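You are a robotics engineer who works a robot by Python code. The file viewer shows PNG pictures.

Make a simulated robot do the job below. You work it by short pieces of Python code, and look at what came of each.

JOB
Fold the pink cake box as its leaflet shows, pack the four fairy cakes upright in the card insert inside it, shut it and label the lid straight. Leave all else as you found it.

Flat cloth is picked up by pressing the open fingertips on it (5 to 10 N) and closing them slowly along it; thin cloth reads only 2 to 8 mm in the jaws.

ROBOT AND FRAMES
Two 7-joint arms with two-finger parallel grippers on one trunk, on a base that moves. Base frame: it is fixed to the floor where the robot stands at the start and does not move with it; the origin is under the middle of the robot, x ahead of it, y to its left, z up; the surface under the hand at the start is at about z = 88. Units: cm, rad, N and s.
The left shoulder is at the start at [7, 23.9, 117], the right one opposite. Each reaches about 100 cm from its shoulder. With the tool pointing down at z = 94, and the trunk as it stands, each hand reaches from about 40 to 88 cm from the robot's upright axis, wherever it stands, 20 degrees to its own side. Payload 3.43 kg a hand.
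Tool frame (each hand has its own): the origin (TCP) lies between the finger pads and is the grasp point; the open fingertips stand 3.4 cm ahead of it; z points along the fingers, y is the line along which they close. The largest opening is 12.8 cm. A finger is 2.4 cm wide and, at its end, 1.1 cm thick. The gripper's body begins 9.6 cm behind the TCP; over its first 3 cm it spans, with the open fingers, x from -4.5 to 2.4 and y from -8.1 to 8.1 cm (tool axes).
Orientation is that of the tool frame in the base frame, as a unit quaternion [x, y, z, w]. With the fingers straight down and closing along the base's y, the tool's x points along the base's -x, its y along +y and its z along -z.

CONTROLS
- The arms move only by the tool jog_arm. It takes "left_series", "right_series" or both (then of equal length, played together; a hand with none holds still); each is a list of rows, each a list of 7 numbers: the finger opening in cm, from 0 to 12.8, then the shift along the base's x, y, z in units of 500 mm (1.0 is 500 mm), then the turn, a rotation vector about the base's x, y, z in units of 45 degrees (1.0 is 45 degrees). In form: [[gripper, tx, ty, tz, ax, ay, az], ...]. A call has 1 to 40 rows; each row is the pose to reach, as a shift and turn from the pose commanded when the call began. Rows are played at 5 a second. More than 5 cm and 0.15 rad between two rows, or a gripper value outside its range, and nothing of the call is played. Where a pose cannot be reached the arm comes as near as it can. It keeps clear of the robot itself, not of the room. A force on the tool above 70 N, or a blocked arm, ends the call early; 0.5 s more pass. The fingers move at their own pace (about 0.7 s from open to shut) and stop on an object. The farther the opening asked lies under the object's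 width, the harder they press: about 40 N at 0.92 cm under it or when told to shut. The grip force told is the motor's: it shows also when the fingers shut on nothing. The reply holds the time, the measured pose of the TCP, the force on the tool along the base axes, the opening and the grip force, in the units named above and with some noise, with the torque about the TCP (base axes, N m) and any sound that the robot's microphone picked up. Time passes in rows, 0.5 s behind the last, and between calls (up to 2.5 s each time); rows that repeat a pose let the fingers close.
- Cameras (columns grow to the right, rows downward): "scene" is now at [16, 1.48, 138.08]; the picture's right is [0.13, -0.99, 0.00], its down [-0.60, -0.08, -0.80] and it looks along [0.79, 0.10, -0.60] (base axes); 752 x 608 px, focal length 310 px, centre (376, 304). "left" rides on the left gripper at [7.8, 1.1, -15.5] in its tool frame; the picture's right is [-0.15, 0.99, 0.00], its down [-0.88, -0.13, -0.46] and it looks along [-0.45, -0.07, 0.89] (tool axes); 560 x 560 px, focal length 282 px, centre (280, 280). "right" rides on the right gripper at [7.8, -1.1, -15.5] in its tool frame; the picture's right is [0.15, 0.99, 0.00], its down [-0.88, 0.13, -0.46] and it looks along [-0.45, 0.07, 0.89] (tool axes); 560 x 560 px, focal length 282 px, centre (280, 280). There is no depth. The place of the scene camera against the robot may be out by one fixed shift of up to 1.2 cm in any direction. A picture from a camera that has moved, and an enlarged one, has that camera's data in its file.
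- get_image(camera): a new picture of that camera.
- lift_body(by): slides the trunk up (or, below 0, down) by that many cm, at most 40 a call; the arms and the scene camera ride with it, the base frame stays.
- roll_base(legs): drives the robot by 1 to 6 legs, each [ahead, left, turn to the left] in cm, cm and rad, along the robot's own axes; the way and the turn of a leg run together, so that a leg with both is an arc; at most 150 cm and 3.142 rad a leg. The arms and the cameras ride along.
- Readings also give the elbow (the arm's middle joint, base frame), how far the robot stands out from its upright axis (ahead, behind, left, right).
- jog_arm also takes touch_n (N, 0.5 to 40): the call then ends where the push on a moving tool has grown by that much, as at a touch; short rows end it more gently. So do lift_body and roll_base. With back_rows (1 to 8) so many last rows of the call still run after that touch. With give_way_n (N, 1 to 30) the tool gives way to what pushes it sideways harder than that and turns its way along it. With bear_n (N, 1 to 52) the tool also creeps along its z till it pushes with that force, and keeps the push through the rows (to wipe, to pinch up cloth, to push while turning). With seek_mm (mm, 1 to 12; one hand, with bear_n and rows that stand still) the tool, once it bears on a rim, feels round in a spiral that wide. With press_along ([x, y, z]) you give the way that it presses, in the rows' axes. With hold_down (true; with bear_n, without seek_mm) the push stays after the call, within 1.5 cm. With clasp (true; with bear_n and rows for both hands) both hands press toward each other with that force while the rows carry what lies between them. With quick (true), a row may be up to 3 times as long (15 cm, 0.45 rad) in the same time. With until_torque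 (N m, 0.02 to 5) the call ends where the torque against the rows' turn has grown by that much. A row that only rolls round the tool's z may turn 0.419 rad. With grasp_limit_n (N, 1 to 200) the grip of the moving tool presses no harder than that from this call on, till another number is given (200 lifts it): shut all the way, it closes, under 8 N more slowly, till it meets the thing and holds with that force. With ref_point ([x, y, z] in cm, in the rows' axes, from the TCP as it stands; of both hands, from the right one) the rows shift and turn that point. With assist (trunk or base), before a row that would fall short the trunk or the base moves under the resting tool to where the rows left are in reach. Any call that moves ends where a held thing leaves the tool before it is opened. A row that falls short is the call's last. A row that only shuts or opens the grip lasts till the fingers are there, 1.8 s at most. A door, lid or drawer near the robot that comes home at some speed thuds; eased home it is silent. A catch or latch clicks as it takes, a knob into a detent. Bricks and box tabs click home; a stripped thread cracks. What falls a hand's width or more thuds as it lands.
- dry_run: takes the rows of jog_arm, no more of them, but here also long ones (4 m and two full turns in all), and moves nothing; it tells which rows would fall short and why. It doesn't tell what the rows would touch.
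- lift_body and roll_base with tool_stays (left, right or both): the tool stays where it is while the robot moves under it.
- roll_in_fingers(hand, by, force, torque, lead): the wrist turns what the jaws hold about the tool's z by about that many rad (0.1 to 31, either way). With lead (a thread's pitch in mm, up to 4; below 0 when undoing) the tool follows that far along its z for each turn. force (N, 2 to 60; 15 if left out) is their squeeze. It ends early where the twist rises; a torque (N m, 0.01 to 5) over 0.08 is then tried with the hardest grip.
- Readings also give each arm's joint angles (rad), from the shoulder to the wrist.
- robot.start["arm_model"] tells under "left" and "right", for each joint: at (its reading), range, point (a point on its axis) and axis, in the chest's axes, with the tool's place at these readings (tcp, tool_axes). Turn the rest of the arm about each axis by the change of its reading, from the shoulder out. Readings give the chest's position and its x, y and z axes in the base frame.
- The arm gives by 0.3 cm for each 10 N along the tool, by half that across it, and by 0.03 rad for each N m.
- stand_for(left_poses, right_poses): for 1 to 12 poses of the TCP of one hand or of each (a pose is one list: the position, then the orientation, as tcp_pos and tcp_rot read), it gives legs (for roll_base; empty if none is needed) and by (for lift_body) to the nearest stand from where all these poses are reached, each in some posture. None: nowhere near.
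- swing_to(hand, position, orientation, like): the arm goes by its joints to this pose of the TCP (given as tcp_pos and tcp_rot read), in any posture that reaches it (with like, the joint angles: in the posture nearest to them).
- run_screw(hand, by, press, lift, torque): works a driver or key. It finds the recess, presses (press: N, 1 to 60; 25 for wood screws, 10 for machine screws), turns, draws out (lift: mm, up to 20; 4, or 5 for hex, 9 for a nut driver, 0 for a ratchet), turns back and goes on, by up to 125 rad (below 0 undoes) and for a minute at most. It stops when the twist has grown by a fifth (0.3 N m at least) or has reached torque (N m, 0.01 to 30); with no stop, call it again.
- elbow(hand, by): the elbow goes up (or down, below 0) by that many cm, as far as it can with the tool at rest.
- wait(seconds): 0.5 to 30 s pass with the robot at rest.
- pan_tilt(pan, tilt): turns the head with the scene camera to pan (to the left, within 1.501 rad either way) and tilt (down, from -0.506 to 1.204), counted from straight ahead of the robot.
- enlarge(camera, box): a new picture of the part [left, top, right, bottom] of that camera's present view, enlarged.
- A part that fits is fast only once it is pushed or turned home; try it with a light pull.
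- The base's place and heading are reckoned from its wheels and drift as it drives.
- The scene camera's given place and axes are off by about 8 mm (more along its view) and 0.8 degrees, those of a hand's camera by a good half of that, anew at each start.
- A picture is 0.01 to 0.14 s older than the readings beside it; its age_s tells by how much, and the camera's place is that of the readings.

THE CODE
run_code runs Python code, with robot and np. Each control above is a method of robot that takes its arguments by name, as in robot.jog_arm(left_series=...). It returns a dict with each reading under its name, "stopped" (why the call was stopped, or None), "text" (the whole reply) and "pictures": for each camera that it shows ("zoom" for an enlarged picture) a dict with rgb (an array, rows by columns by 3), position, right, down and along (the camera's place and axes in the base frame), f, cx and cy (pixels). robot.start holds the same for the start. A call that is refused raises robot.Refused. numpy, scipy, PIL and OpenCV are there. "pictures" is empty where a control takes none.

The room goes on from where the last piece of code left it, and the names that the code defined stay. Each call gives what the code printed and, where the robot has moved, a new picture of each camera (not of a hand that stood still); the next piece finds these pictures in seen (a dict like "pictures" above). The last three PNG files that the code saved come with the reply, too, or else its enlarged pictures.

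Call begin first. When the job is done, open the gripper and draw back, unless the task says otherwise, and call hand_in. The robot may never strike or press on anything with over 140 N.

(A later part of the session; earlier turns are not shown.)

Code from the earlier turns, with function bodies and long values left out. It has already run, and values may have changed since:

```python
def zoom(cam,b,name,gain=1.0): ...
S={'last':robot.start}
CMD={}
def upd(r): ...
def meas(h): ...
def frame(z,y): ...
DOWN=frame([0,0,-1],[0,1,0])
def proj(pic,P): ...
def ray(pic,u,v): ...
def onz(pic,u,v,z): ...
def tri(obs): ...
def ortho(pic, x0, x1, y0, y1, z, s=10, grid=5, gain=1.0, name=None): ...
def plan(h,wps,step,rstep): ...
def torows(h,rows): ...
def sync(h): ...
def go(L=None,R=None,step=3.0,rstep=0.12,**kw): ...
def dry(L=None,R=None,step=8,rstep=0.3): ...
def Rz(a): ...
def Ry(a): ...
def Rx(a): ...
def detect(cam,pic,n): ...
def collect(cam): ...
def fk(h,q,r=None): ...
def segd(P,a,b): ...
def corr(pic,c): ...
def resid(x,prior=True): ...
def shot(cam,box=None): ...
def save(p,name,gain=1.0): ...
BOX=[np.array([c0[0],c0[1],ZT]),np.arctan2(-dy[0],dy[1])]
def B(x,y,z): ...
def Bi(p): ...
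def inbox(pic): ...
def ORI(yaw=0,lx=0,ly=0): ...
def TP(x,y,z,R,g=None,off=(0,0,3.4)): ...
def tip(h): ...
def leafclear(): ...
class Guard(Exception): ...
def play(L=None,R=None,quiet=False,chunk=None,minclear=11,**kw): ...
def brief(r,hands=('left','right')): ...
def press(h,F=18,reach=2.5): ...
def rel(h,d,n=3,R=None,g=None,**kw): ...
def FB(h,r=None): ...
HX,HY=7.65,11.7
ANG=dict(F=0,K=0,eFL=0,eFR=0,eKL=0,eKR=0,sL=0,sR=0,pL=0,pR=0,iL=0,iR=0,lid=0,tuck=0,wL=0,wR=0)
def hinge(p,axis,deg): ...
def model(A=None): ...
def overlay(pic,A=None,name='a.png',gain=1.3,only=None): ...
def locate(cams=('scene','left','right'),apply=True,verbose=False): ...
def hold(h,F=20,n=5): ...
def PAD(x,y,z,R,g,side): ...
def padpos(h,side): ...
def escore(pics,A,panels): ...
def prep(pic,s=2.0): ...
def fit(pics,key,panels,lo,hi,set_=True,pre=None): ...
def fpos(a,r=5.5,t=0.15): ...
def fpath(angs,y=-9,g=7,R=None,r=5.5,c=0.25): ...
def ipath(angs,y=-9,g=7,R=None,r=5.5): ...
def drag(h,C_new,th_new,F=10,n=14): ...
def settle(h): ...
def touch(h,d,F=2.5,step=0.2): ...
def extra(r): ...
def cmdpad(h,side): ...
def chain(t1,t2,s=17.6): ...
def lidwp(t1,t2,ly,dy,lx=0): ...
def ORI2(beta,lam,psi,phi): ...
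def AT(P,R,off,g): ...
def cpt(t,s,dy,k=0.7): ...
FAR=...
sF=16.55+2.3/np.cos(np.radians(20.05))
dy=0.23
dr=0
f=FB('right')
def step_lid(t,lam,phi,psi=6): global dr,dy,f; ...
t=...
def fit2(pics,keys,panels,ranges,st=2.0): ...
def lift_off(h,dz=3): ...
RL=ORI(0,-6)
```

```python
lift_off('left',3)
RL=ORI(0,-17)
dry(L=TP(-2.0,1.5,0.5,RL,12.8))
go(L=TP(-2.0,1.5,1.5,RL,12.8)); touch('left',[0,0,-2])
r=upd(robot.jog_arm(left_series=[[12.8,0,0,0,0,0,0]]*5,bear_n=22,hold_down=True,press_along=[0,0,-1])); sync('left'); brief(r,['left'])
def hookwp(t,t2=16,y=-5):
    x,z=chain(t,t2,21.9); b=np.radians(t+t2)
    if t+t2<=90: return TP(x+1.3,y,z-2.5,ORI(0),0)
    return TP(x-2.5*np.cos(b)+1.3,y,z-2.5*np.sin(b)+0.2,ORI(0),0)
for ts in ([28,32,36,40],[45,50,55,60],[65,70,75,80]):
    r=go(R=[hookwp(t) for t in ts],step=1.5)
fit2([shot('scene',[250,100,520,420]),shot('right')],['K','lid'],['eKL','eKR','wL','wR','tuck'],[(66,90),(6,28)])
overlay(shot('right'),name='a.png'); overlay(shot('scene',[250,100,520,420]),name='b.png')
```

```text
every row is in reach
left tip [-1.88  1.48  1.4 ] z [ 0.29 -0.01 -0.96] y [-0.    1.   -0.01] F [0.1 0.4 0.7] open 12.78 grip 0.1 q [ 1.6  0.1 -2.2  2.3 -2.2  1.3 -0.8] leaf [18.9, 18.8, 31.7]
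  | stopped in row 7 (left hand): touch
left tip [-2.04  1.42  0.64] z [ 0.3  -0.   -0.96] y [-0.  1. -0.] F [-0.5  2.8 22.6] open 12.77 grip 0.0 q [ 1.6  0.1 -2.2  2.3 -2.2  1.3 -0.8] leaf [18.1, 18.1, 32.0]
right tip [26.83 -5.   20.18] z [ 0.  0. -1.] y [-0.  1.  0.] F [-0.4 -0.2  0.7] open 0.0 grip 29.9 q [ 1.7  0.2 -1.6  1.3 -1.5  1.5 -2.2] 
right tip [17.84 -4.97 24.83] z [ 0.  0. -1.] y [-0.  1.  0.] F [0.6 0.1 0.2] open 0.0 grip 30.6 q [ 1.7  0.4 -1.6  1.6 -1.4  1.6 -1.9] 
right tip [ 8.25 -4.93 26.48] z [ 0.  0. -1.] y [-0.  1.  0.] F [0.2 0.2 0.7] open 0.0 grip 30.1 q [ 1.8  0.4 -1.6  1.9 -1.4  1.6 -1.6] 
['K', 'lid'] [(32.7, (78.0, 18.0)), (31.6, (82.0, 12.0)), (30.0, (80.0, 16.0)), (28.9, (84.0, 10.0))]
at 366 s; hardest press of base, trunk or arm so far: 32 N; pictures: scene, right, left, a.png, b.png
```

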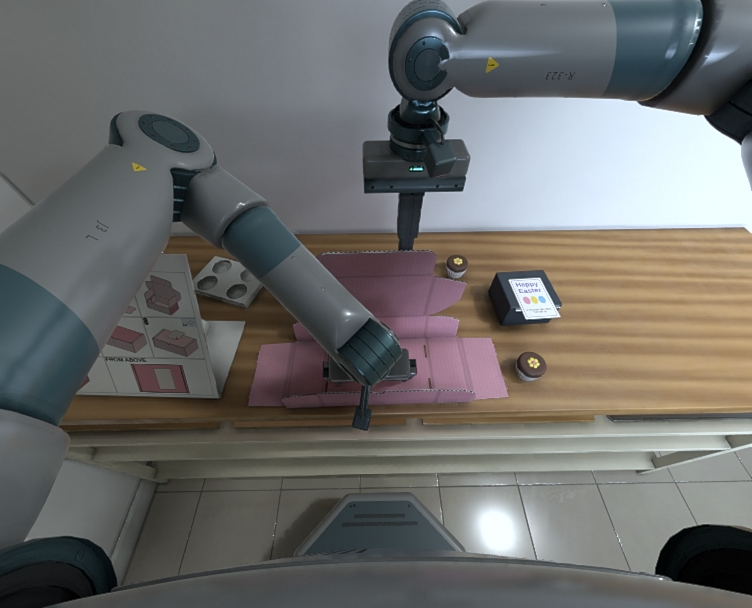

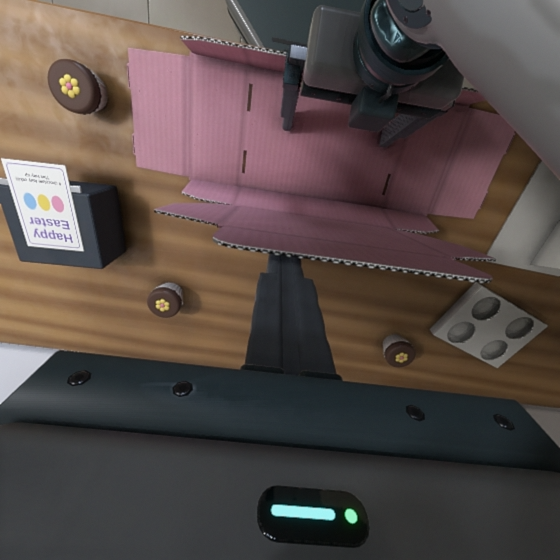

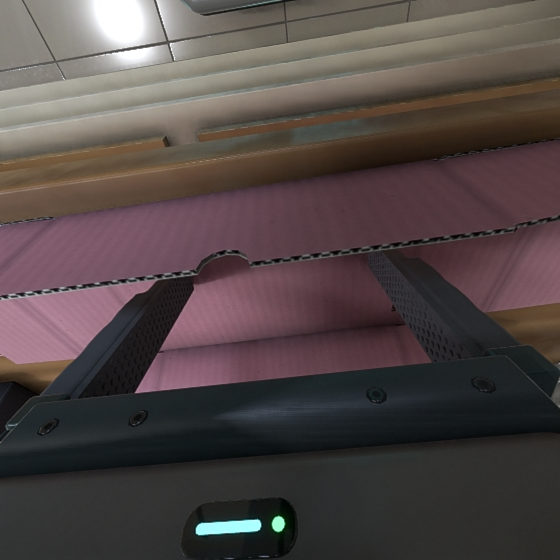

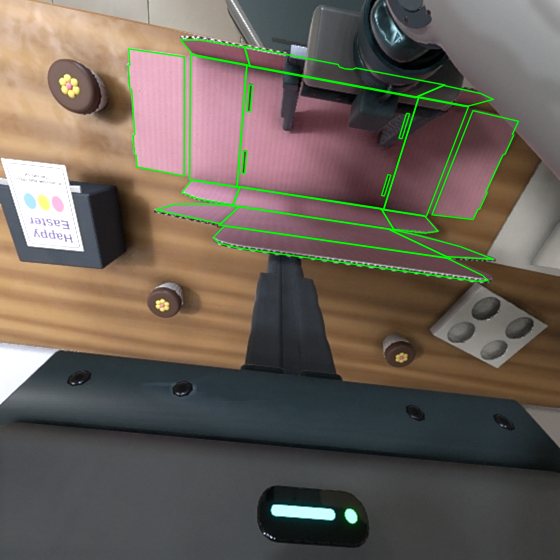

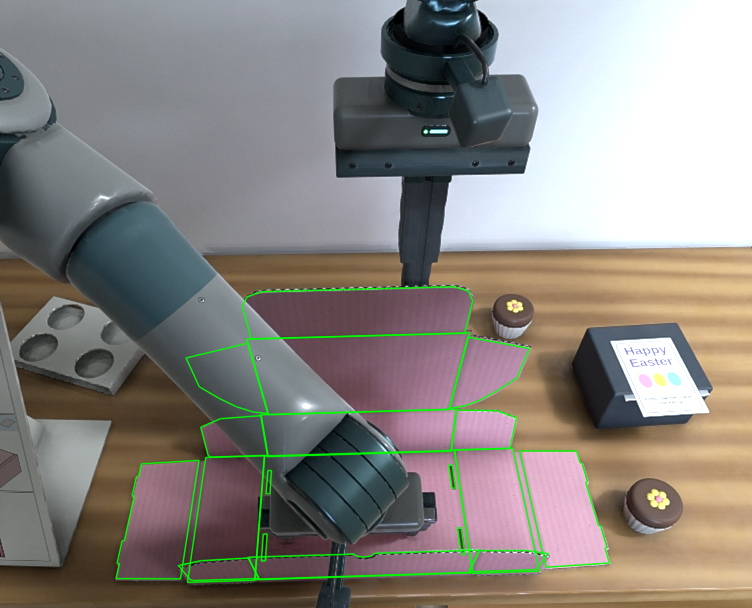

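```python
r=go(R=[hookwp(t) for t in (85,90,94,97)],step=1.2)
upd(robot.wait(seconds=10))
fit2([shot('scene',[250,100,520,420]),shot('right')],['K','lid'],['eKL','eKR','wL','wR','tuck'],[(86,104),(6,28)])
r=go(R=[hookwp(t) for t in (90,80,70,60,52,45)],step=2)
go(R=[(CMD['right'][0]+[0,0,10],),TP(14,-26,34,ORI(0,0,-15),6)])
fit2([shot('scene',[250,100,520,420]),shot('right')],['K','lid'],['eKL','eKR','wL','wR','tuck'],[(50,84),(0,24)])
overlay(shot('right'),name='a.png'); overlay(shot('scene',[250,100,520,420]),name='b.png')
```

```text
right tip [ 0.52 -4.95 25.17] z [ 0.  0. -1.] y [-0.  1.  0.] F [ 0.7  0.6 -0.2] open 0.0 grip 30.1 q [ 1.8  0.4 -1.6  2.2 -1.4  1.5 -1.4] 
['K', 'lid'] [(28.2, (98.0, 14.0)), (27.9, (98.0, 12.0)), (27.6, (96.0, 18.0)), (27.5, (94.0, 20.0))]
right tip [24.55 -4.9  21.71] z [-0.    0.01 -1.  ] y [-0.    1.    0.01] F [ 0.2 -1.4 -0.6] open 0.0 grip 30.3 q [ 1.7  0.3 -1.6  1.3 -1.5  1.5 -2.1] 
right tip [ 14.11 -26.03  34.06] z [ 0.    0.26 -0.96] y [-0.    0.96  0.26] F [ 0.4 -0.6  0.1] open 6.03 grip 0.0 q [ 1.8  0.9 -1.4  1.8 -1.2  1.6 -2.2] 
['K', 'lid'] [(36.6, (74.0, 2.0)), (36.5, (70.0, 8.0)), (36.3, (72.0, 4.0)), (35.4, (72.0, 6.0))]
at 385 s; hardest press of base, trunk or arm so far: 32 N; pictures: scene, right, a.png, b.png
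```

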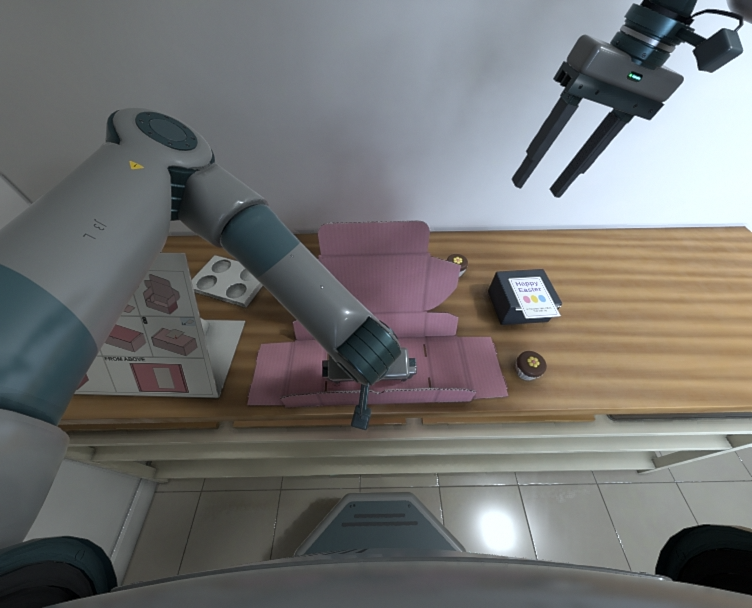

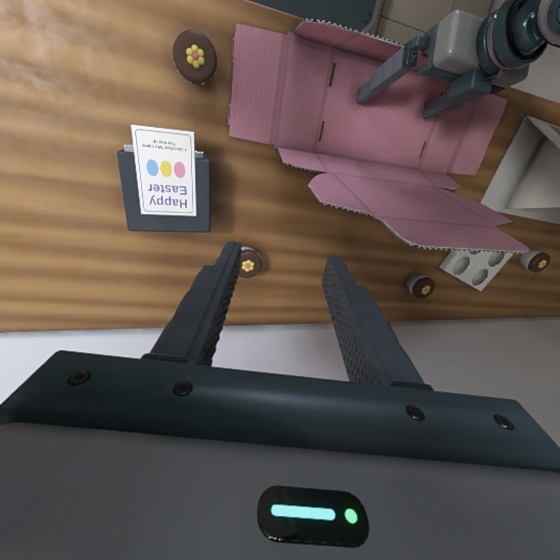

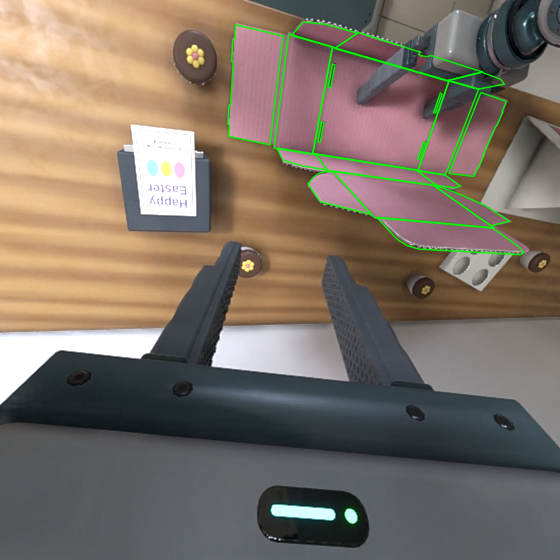

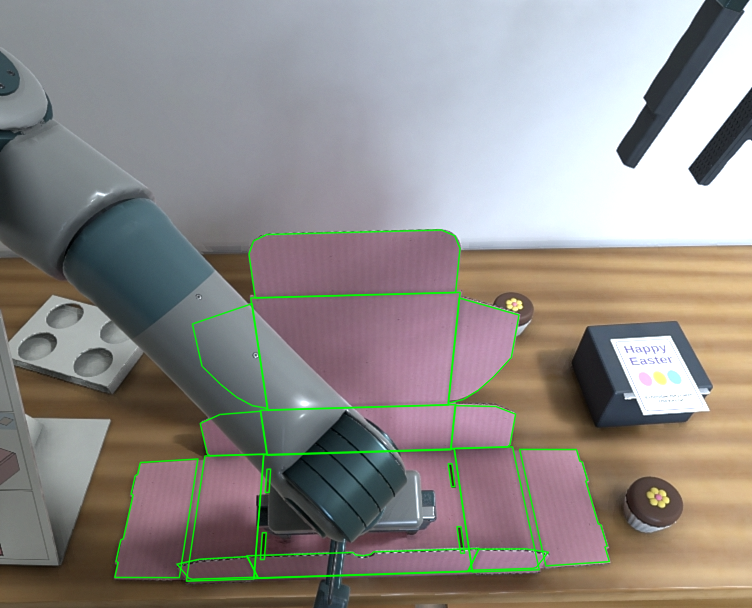

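```python
ANG.update(K=72,lid=5)
lift_off('left',4)
go(L=[TP(-2,3,14,ORI(0,-10),6),TP(-4,14,36,ORI(0),0)])
locate()
def wallgrip(K,g,back=0,tilt=25,r=3.6,y=-8.3):
    R=Rz(BOX[1])*Ry(np.radians(90-K))*Rx(np.radians(90-tilt))*Rz(-np.pi/2)*DOWN
    a=np.radians(K); P=B(HX+r*np.cos(a),y,0.12+r*np.sin(a))
    return (P-R.apply([0,0,3.4+back]),R,g)
print((Rz(-BOX[1])*wallgrip(72,4)[1]).as_matrix().round(2))
dry(R=[TP(14,-28,24,wallgrip(72,4)[1],4),wallgrip(72,4,14),wallgrip(72,4),wallgrip(95,4),wallgrip(115,4)])
```

```text
left tip [-4.01 13.91 36.04] z [-0. -0. -1.] y [ 0.  1. -0.] F [-0.1  0.5  0.4] open 0.03 grip 30.3 q [ 2.2  0.7 -1.7  2.3 -1.   1.4 -1.6] leaf [42.1, 41.0, 26.9]
shift [-0.27  0.02] turn deg 0.08 n 10 err 0.23
[[ 0.28  0.95 -0.13]
 [ 0.42  0.    0.91]
 [ 0.86 -0.31 -0.4 ]]
every row is in reach
at 392 s; hardest press of base, trunk or arm so far: 32 N; pictures: scene, left, 662_zoom.png, 663_zoom.png, 664_zoom.png
```

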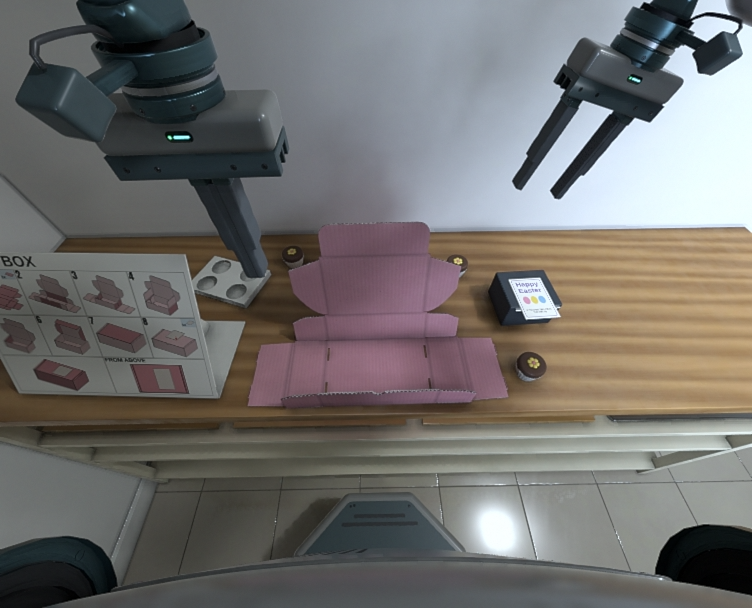

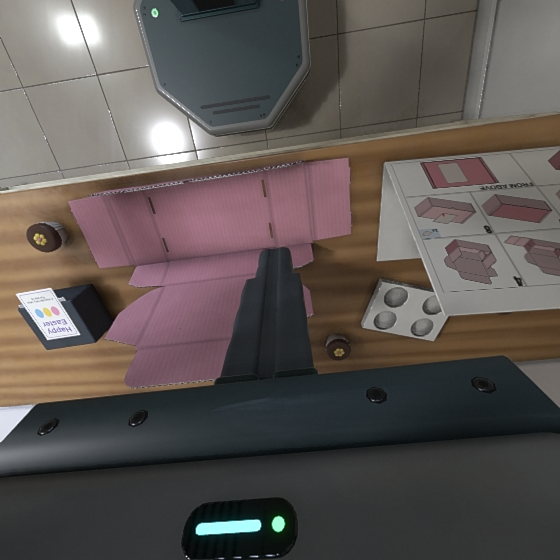

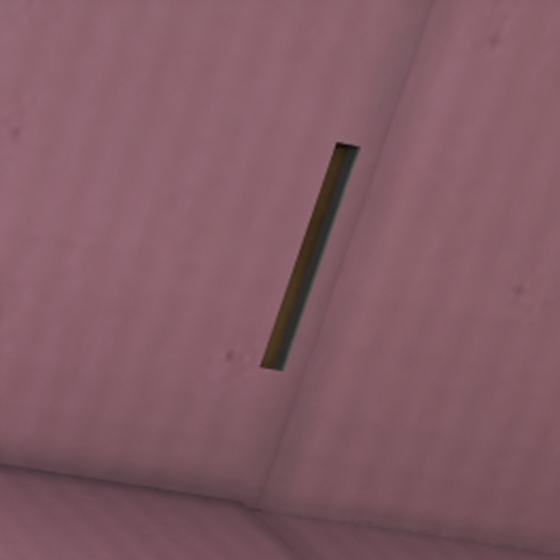

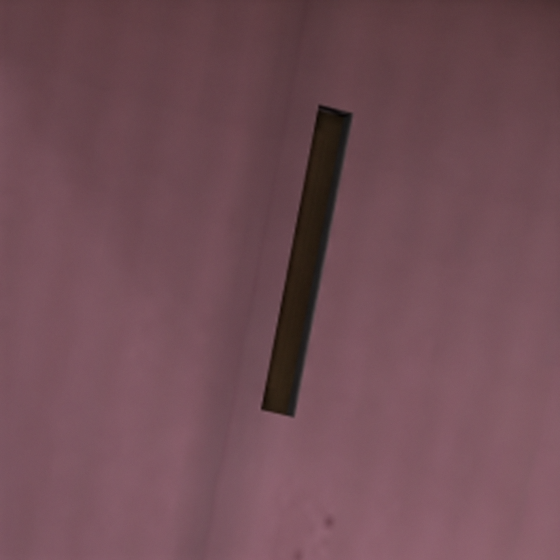

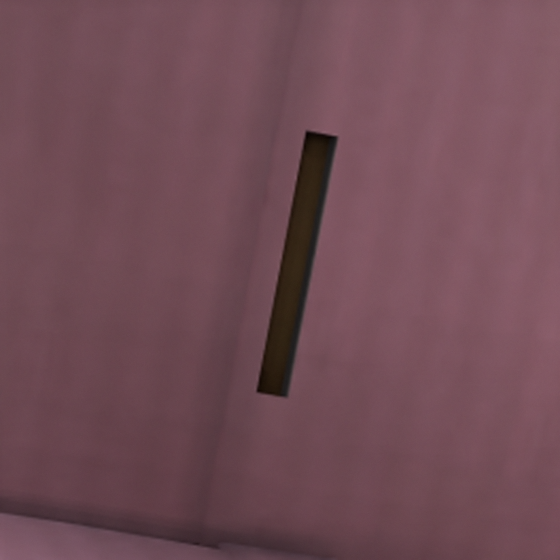

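```python
def armB(h):
    pts,_=fk(h,S['last'][h+'_joint angles']); return {'elbow':Bi(pts[3]).round(0),'wrist':Bi(pts[5]).round(0)}
go(R=[TP(14,-28,26,wallgrip(72,4)[1],4)]); print(armB('right'))
go(R=[wallgrip(72,4,20)]); print(armB('right'))
go(R=[wallgrip(72,4,12)]); print(armB('right')); print(settle('right'))
overlay(shot('right'),name='a.png')
```

```text
right tip [ 13.93 -27.87  25.94] z [-0.13  0.91 -0.4 ] y [ 0.95 -0.   -0.31] F [0.2 0.3 0. ] open 4.03 grip 0.1 q [ 1.5  1.1 -1.6  1.5 -0.4  1.3 -1.3] 
{'elbow': array([-15., -61.,  42.]), 'wrist': array([ 17., -52.,  37.])}
right tip [ 11.46 -26.44  11.51] z [-0.13  0.91 -0.4 ] y [ 0.95 -0.   -0.31] F [-0.4 -0.9 -0.4] open 4.03 grip 0.1 q [ 1.2  1.1 -1.6  1.4 -0.4  1.2 -1.5] 
{'elbow': array([-15., -60.,  36.]), 'wrist': array([ 15., -51.,  23.])}
right tip [ 10.46 -19.11   8.23] z [-0.13  0.91 -0.4 ] y [ 0.95 -0.   -0.31] F [-0.4  0.1  0.2] open 4.03 grip 0.1 q [ 1.2  1.  -1.6  1.5 -0.5  1.  -1.5] 
{'elbow': array([-13., -58.,  34.]), 'wrist': array([ 14., -44.,  19.])}
[-0.02 -0.03 -0.11]
at 402 s; hardest press of base, trunk or arm so far: 32 N; pictures: scene, right, a.png
```

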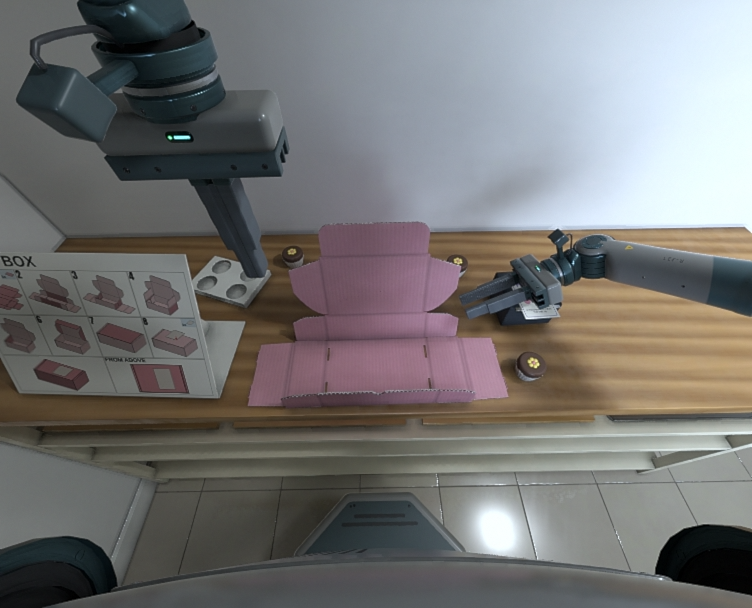

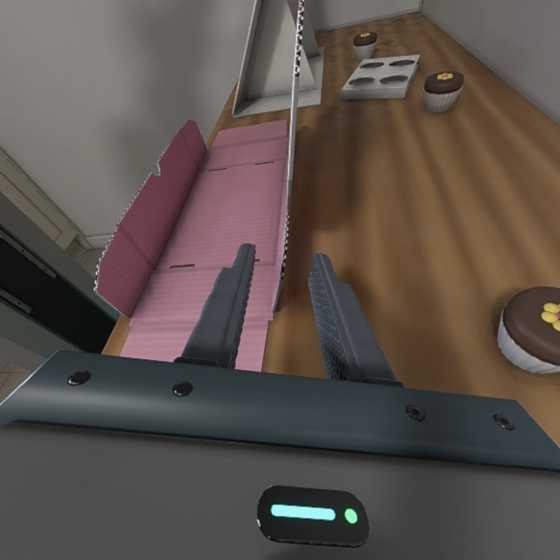

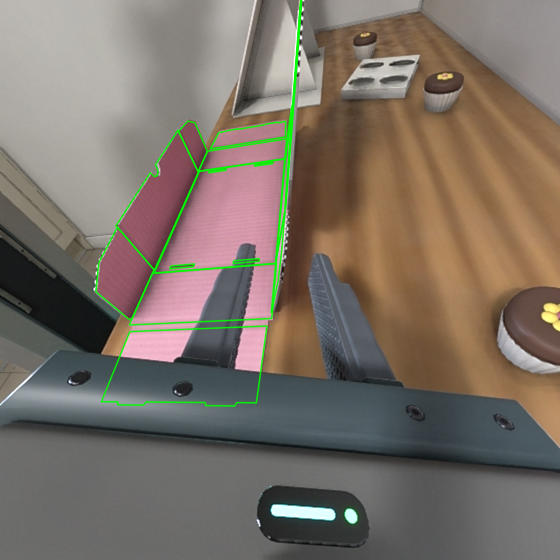

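```python
def MB(h,r=None): return Rz(-BOX[1]).apply((r or S['last'])[h+'_moment']).round(2)
go(R=[wallgrip(72,4,0)],step=1.5)
r=go(R=[wallgrip(72,0,0)]*6,grasp_limit_n=30); print(MB('right'))
for K in (80,90,100,107,113):
    r=go(R=[wallgrip(K,0)]*3,rstep=0.05,quiet=True); print(K,FB('right'),MB('right'))
fit2([shot('scene',[250,100,520,420]),shot('left')],['K','lid'],['eKL','wL','wR','tuck'],[(96,120),(-4,16)])
overlay(shot('right'),name='a.png'); overlay(shot('scene',[250,100,520,420]),name='b.png')
```

```text
right tip [ 8.88 -8.23  3.57] z [-0.13  0.91 -0.4 ] y [ 0.95 -0.   -0.31] F [-0.4  0.7  0.1] open 4.03 grip 0.1 q [ 1.1  0.8 -1.7  1.6 -0.5  0.8 -1.4] 
right tip [ 8.87 -8.25  3.62] z [-0.13  0.91 -0.4 ] y [ 0.95 -0.   -0.31] F [0.4 1.1 3.6] open 0.25 grip 36.8 q [ 1.1  0.8 -1.7  1.6 -0.5  0.8 -1.4] 
[-0.04  0.1  -0.02]
80 [ 0.1 -0.   2.3] [-0.08  0.05  0.04]
90 [ 0.5  0.6 -0.3] [-0.02  0.07  0.  ]
100 [ 0.2 -1.3 -0.2] [0.15 0.08 0.  ]
107 [0.  0.3 1.1] [0.16 0.09 0.03]
113 [0.8 0.1 1.6] [0.3  0.08 0.06]
['K', 'lid'] [(29.3, (114.0, 4.0)), (28.6, (112.0, 6.0)), (28.2, (110.0, 10.0)), (26.2, (116.0, 2.0))]
at 414 s; hardest press of base, trunk or arm so far: 32 N; pictures: scene, right, a.png, b.png
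```

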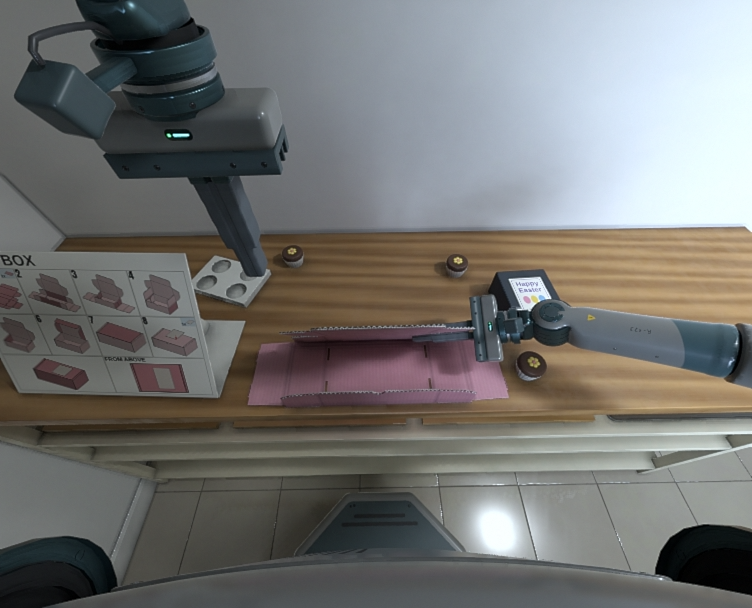

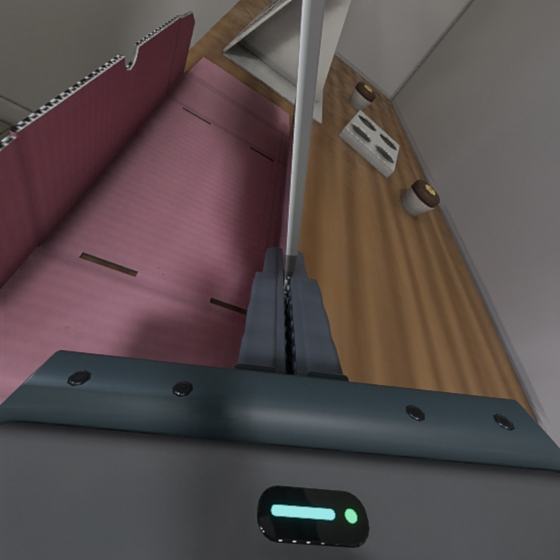

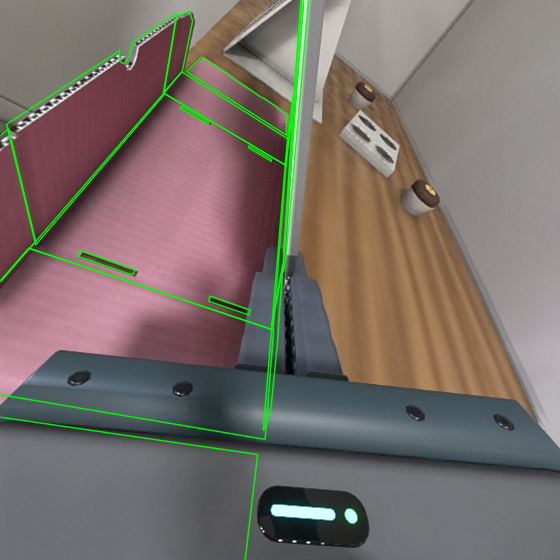

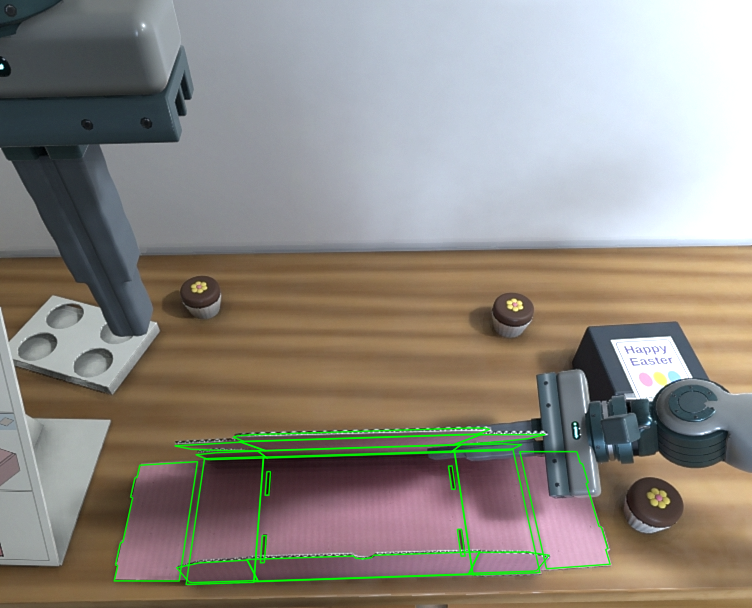

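```python
upd(robot.wait(seconds=10)); print(MB('right'))
for K in (105,97,91):
    r=go(R=[wallgrip(K,0)]*3,rstep=0.05,quiet=True); print(K,FB('right'),MB('right'))
RL=ORI(0,-35)
def lidtip(d,r=13,y=3,K=91):
    x,z=chain(K,d,r); b=np.radians(K+d)
    return TP(x-0.8,y,z-0.4,RL,0)
go(L=[TP(0,8,30,RL,0),lidtip(22)])
for d in (5,-5,-15,-22,-28):
    r=go(L=[lidtip(d)]*3,step=1,quiet=True); print(d,FB('left'),MB('right'))
upd(robot.wait(seconds=4))
go(L=[lidtip(-10),lidtip(10),TP(0,8,28,RL,0)],step=1.5)
ANG['K']=91
fit([shot('scene',[250,100,520,420]),shot('left')],'lid',['wL','wR','tuck'],-30,10)
overlay(shot('right'),name='a.png'); overlay(shot('scene',[250,100,520,420]),name='b.png')
```

```text
[-0.07 -0.02  0.09]
105 [-1.1 -1.4  5.5] [-0.18  0.01 -0.02]
97 [-0.1  0.3  5.7] [-0.13 -0.01  0.06]
91 [-0.3 -0.2  3.3] [-0.16  0.03 -0.01]
  | left hand out of reach, approached as far as the arm can: row 4 (row 4: joint 4 at its end (1 is at the shoulder); short by 0.5 cm and 0.035 rad)
left tip [-1.31 10.31 32.26] z [ 0.36  0.01 -0.93] y [-0.    1.    0.01] F [ 0.1 -0.3  0.3] open 0.03 grip 30.4 q [ 2.3  0.5 -1.8  2.5 -1.5  1.3 -1.1] leaf [42.7, 41.4, 27.3]
Traceback (most recent call last):
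  File "code48", line 9, in <module>
    go(L=[TP(0,8,30,RL,0),lidtip(22)])
    ~~^^^^^^^^^^^^^^^^^^^^^^^^^^^^^^^^
  File "code6", line 65, in go
    return play(plan('left',L,step,rstep) if L else None, plan('right',R,step,rstep) if R else None,**kw)
  File "code16", line 46, in play
    if bad: brief(r,list(seq)); raise Guard('fell short')
                                ^^^^^^^^^^^^^^^^^^^^^^^^^
Guard: fell short
at 428 s; hardest press of base, trunk or arm so far: 32 N; pictures: scene, right, left
```

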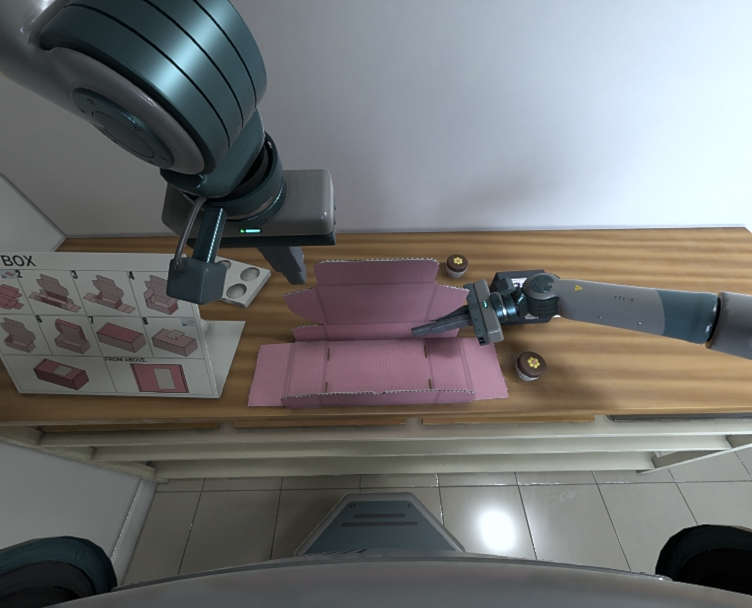

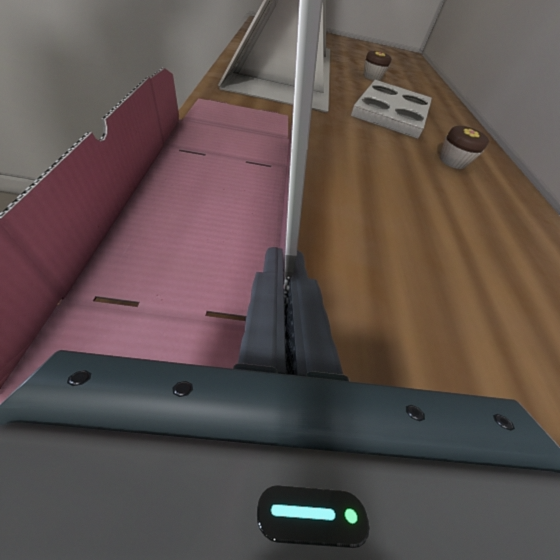

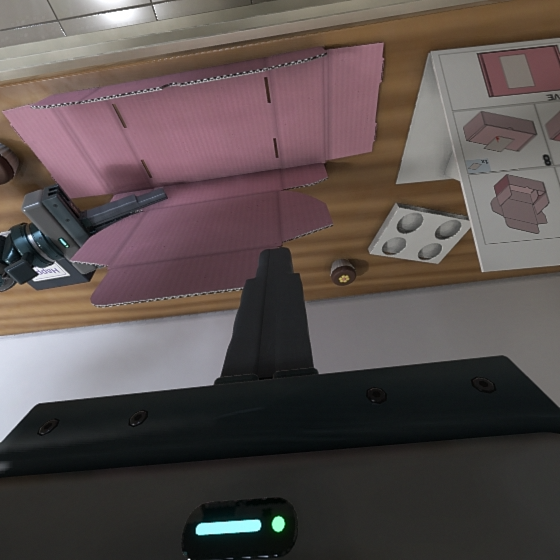

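```python
RL=ORI(0,-18)
def lidtip(d,r=13,y=3,K=91):
    x,z=chain(K,d,r)
    return TP(x-1.25,y,z-0.4,RL,0)
settle('left')
go(L=[TP(0.5,5,28,RL,0),lidtip(20)])
for d in (5,-5,-15,-22,-28):
    r=go(L=[lidtip(d)]*3,step=1,quiet=True); print(d,FB('left'),MB('right'))
upd(robot.wait(seconds=4))
go(L=[lidtip(-10),lidtip(10),TP(0,8,28,ORI(0,-8),0)],step=1.5)
ANG['K']=91
fit([shot('scene',[250,100,520,420]),shot('left')],'lid',['wL','wR','tuck'],-30,10)
overlay(shot('right'),name='a.png'); overlay(shot('left'),name='b.png')
```

```text
left tip [ 1.56  3.02 18.77] z [ 0.31 -0.   -0.95] y [ 0.  1. -0.] F [ 0.4 -0.6 -0.4] open 0.03 grip 30.1 q [ 2.   0.3 -2.   2.4 -1.8  1.3 -1. ] leaf [33.4, 31.7, 30.6]
5 [-0.7 -0.2  0.8] [-0.09  0.06 -0.04]
-5 [-0.7 -0.3 -0.4] [-0.1   0.19 -0.12]
-15 [-1.  -0.7  0.6] [-0.11  0.17 -0.22]
-22 [-1.9  0.2 -0.2] [-0.17  0.27 -0.21]
-28 [-1.6 -0.8  1. ] [-0.19  0.31 -0.27]
left tip [ 0.1   7.8  27.99] z [ 0.14 -0.   -0.99] y [0. 1. 0.] F [-0.6 -0.   0.1] open 0.03 grip 30.4 q [ 2.1  0.5 -1.8  2.3 -1.4  1.3 -1.3] leaf [39.1, 36.8, 27.5]
lid [(-14.0, 23.6), (8.0, 9.66)]
at 445 s; hardest press of base, trunk or arm so far: 32 N; pictures: scene, left, a.png, b.png
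```

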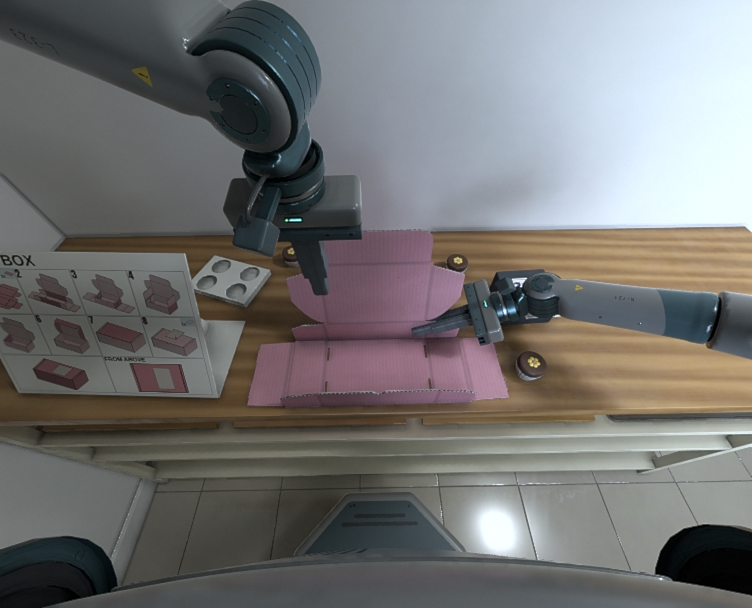

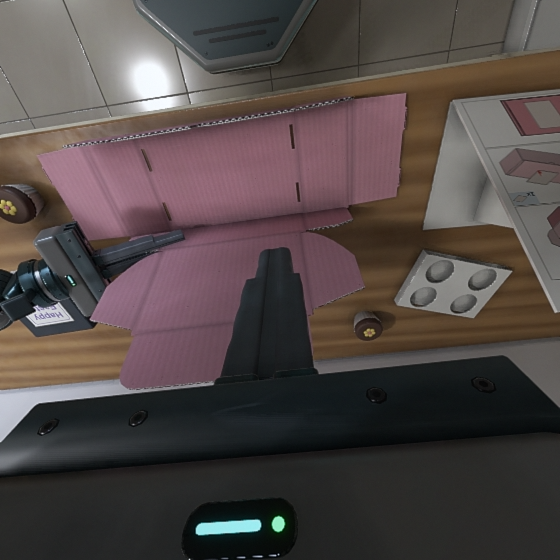

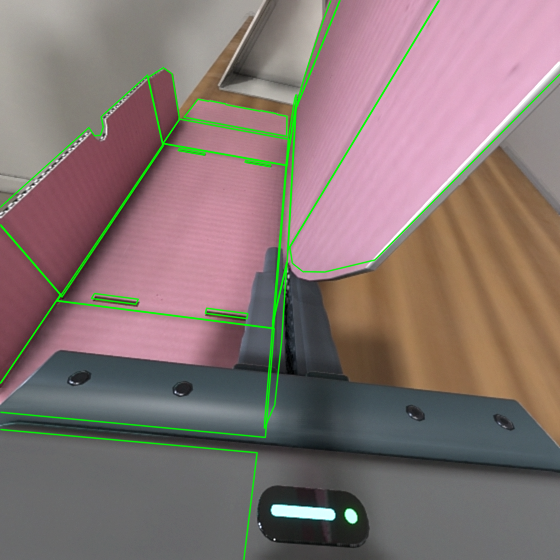

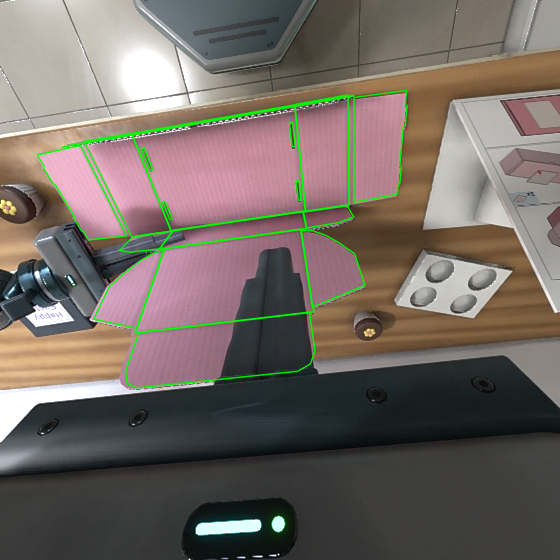

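```python
go(R=[wallgrip(91,1.2),wallgrip(91,2.5),wallgrip(91,2.5)],quiet=True)
go(R=[wallgrip(91,2.5,16)],step=2,quiet=True)
go(R=[TP(6,-26,22,wallgrip(91,2.5)[1],2.5),TP(2,-24,22,ORI(0,0,-15),0)])
r=upd(robot.roll_base(legs=[[-5.5,0,0]])); print(extra(r),r['robot x, y, heading']); settle('left'); settle('right')
locate()
pics=[shot('scene',[250,130,520,420]),shot('right'),shot('left')]
fit2(pics,['K','lid'],['eKL','eKR','wL','wR','tuck'],[(80,98),(-22,-6)],st=1.5)
fit(pics,'F',['F','eFL','eFR'],78,100)
overlay(pics[1],name='a.png'); overlay(pics[0],name='b.png')
```

```text
right tip [  2.2  -23.9   21.93] z [ 0.    0.26 -0.97] y [0.   0.97 0.26] F [ 0.3  0.6 -0.1] open 0.02 grip 28.2 q [ 1.5  1.1 -1.4  2.3 -1.4  1.4 -2. ] 
[] [0.67, -18.98, 0.092]
shift [-0.01 -0.07] turn deg -0.35 n 10 err 0.16
['K', 'lid'] [(46.8, (84.5, -11.5)), (45.9, (83.0, -8.5)), (45.8, (86.0, -14.5)), (45.8, (83.0, -10.0))]
F [(86.0, 40.49), (78.0, 34.54)]
at 457 s; hardest press of base, trunk or arm so far: 32 N; pictures: scene, right, left, a.png, b.png
```

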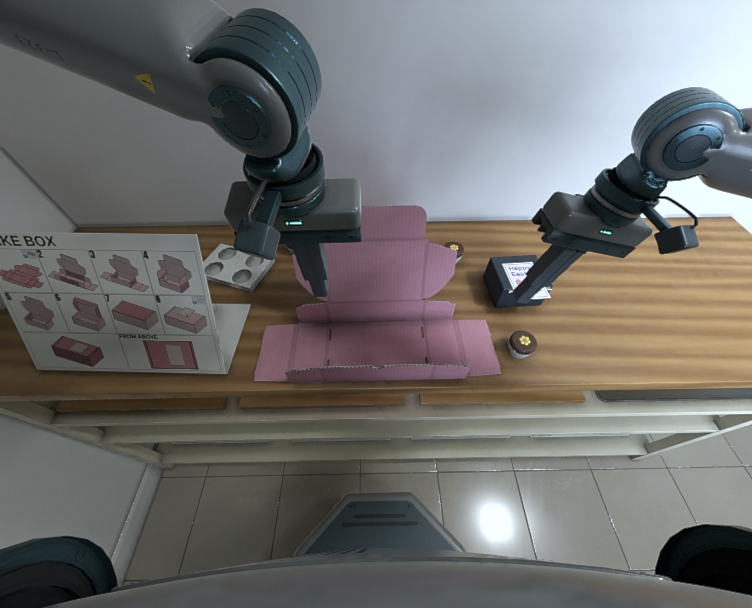

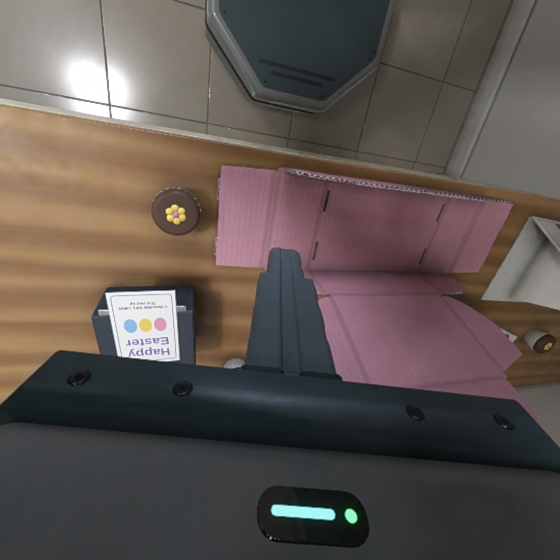

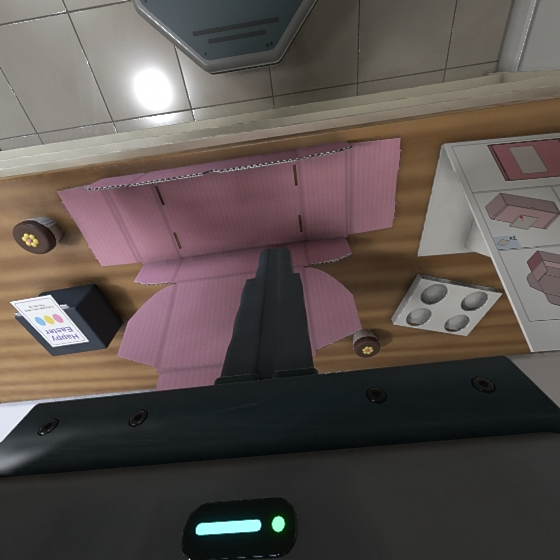

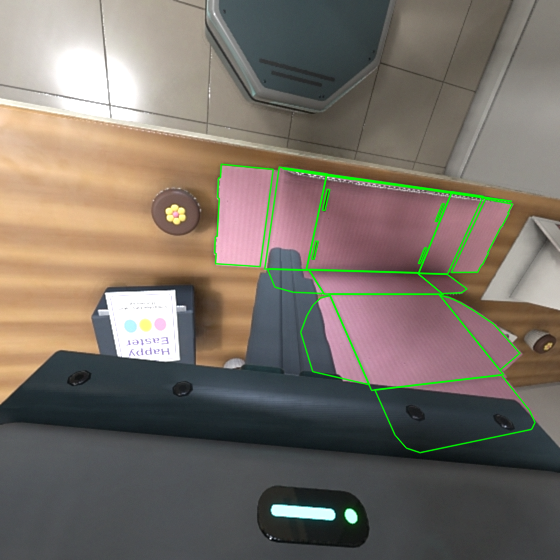

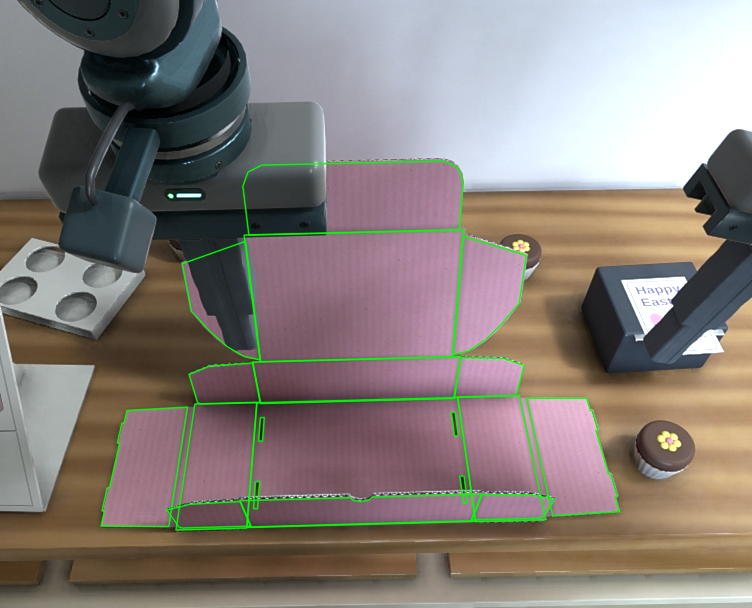

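```python
go(L=[TP(0,6,14,ORI(0),7),TP(0,6,1.2,ORI(0),7)]); touch('left',[0,0,-2]); hold('left',32)
def earwp(phi,sx,sy,R,z=3.0,rho=5.0,back=0.0):
    # sx=-1 front, +1 back; sy=-1 right, +1 left
    a=np.radians(phi); e=np.array([-sx*np.sin(a),sy*np.cos(a)]); n=np.array([-sx*np.cos(a),-sy*np.sin(a)])
    d=0.125+0.92*(1.2*abs(np.cos(a))+1.1*abs(np.sin(a)))+back
    c=np.array([sx*(HX+0.25),sy*11.25])+rho*e-d*n
    return TP(c[0],c[1],z,R,0)
RR=ORI(0,0,-8)
go(R=[earwp(0,-1,-1,RR,z=12,back=1.0),earwp(0,-1,-1,RR,back=1.0)])
for ph in ([0,10,20,30],[45,60,75,90],[100,110,110]):
    r=go(R=[earwp(p,-1,-1,RR) for p in ph],step=0.8)
fit([shot('scene',[330,300,520,420]),shot('right')],'eFR',['eFR'],80,130)
upd(robot.wait(seconds=4))
overlay(shot('right'),name='a.png')
go(R=[earwp(p,-1,-1,RR) for p in (100,85,70,55)]+[earwp(55,-1,-1,RR,z=10)],step=1)
pics=[shot('scene',[330,300,520,420]),shot('right'),shot('left')]
fit2(pics,['F','eFR'],['F','eFR'],[(80,98),(60,105)],st=2)
overlay(pics[1],name='b.png'); overlay(pics[0],name='c.png')
```

```text
left tip [-0.11  5.92  1.37] z [-0. -0. -1.] y [ 0.  1. -0.] F [ 1.3 -0.6 -0.3] open 7.03 grip 0.1 q [ 1.6  0.3 -2.1  2.  -1.8  1.1 -1.4] leaf [21.4, 18.1, 27.3]
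  | stopped in row 8 (left hand): touch
[]
left tip [-0.15  6.13  0.31] z [ 0.  0. -1.] y [0. 1. 0.] F [-1.5  4.1 32.6] open 7.03 grip 0.1 q [ 1.6  0.3 -2.1  2.  -1.8  1.1 -1.4] leaf [20.8, 17.6, 27.1]
right tip [-10.32 -16.27   3.03] z [ 0.    0.14 -0.99] y [-0.    0.99  0.14] F [-0.3 -0.1  0.6] open 0.02 grip 28.1 q [ 1.2  0.8 -1.7  2.4 -2.   1.4 -1.6] 
right tip [ -7.02 -16.45   2.93] z [-0.    0.14 -0.99] y [-0.    0.99  0.14] F [-5.2 -1.2 -1. ] open 0.02 grip 28.6 q [ 1.3  0.8 -1.7  2.3 -1.9  1.3 -1.7] 
  ! right off by 1.32 cm 0.038 rad
right tip [ -3.93 -13.32   3.37] z [-0.03  0.11 -0.99] y [0.   0.99 0.11] F [-25.7 -22.4  18.2] open 0.02 grip 28.6 q [ 1.3  0.7 -1.6  2.2 -1.9  1.4 -1.7] 
  | stops so far: 1, the hardest at 85 N | stopped in row 3 (left hand): the force on the tool passed its limit at 85 N (the readings are from after the stop); the commanded pose is now the measured one
right tip [ -2.93 -11.51   3.56] z [-0.02  0.12 -0.99] y [0.   0.99 0.12] F [-0.9 -0.   1.4] open 0.02 grip 28.7 q [ 1.3  0.7 -1.6  2.2 -1.9  1.4 -1.6] 
eFR [(92.0, 3.12), (83.0, 2.29), (108.0, 1.76)]
  | stops so far: 1, the hardest at 85 N
right tip [ -4.93 -15.49   9.99] z [ 0.    0.14 -0.99] y [0.   0.99 0.14] F [ 0.4 -0.  -0.3] open 0.02 grip 28.6 q [ 1.4  0.8 -1.6  2.3 -1.8  1.4 -1.6] 
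['F', 'eFR'] [(9.4, (82.0, 88.0)), (9.4, (82.0, 90.0)), (9.3, (82.0, 96.0)), (9.3, (82.0, 102.0))]
at 480 s; hardest force stop 85 N; hardest press of base, trunk or arm so far: 32 N; pictures: scene, right, left, a.png, b.png, c.png
```

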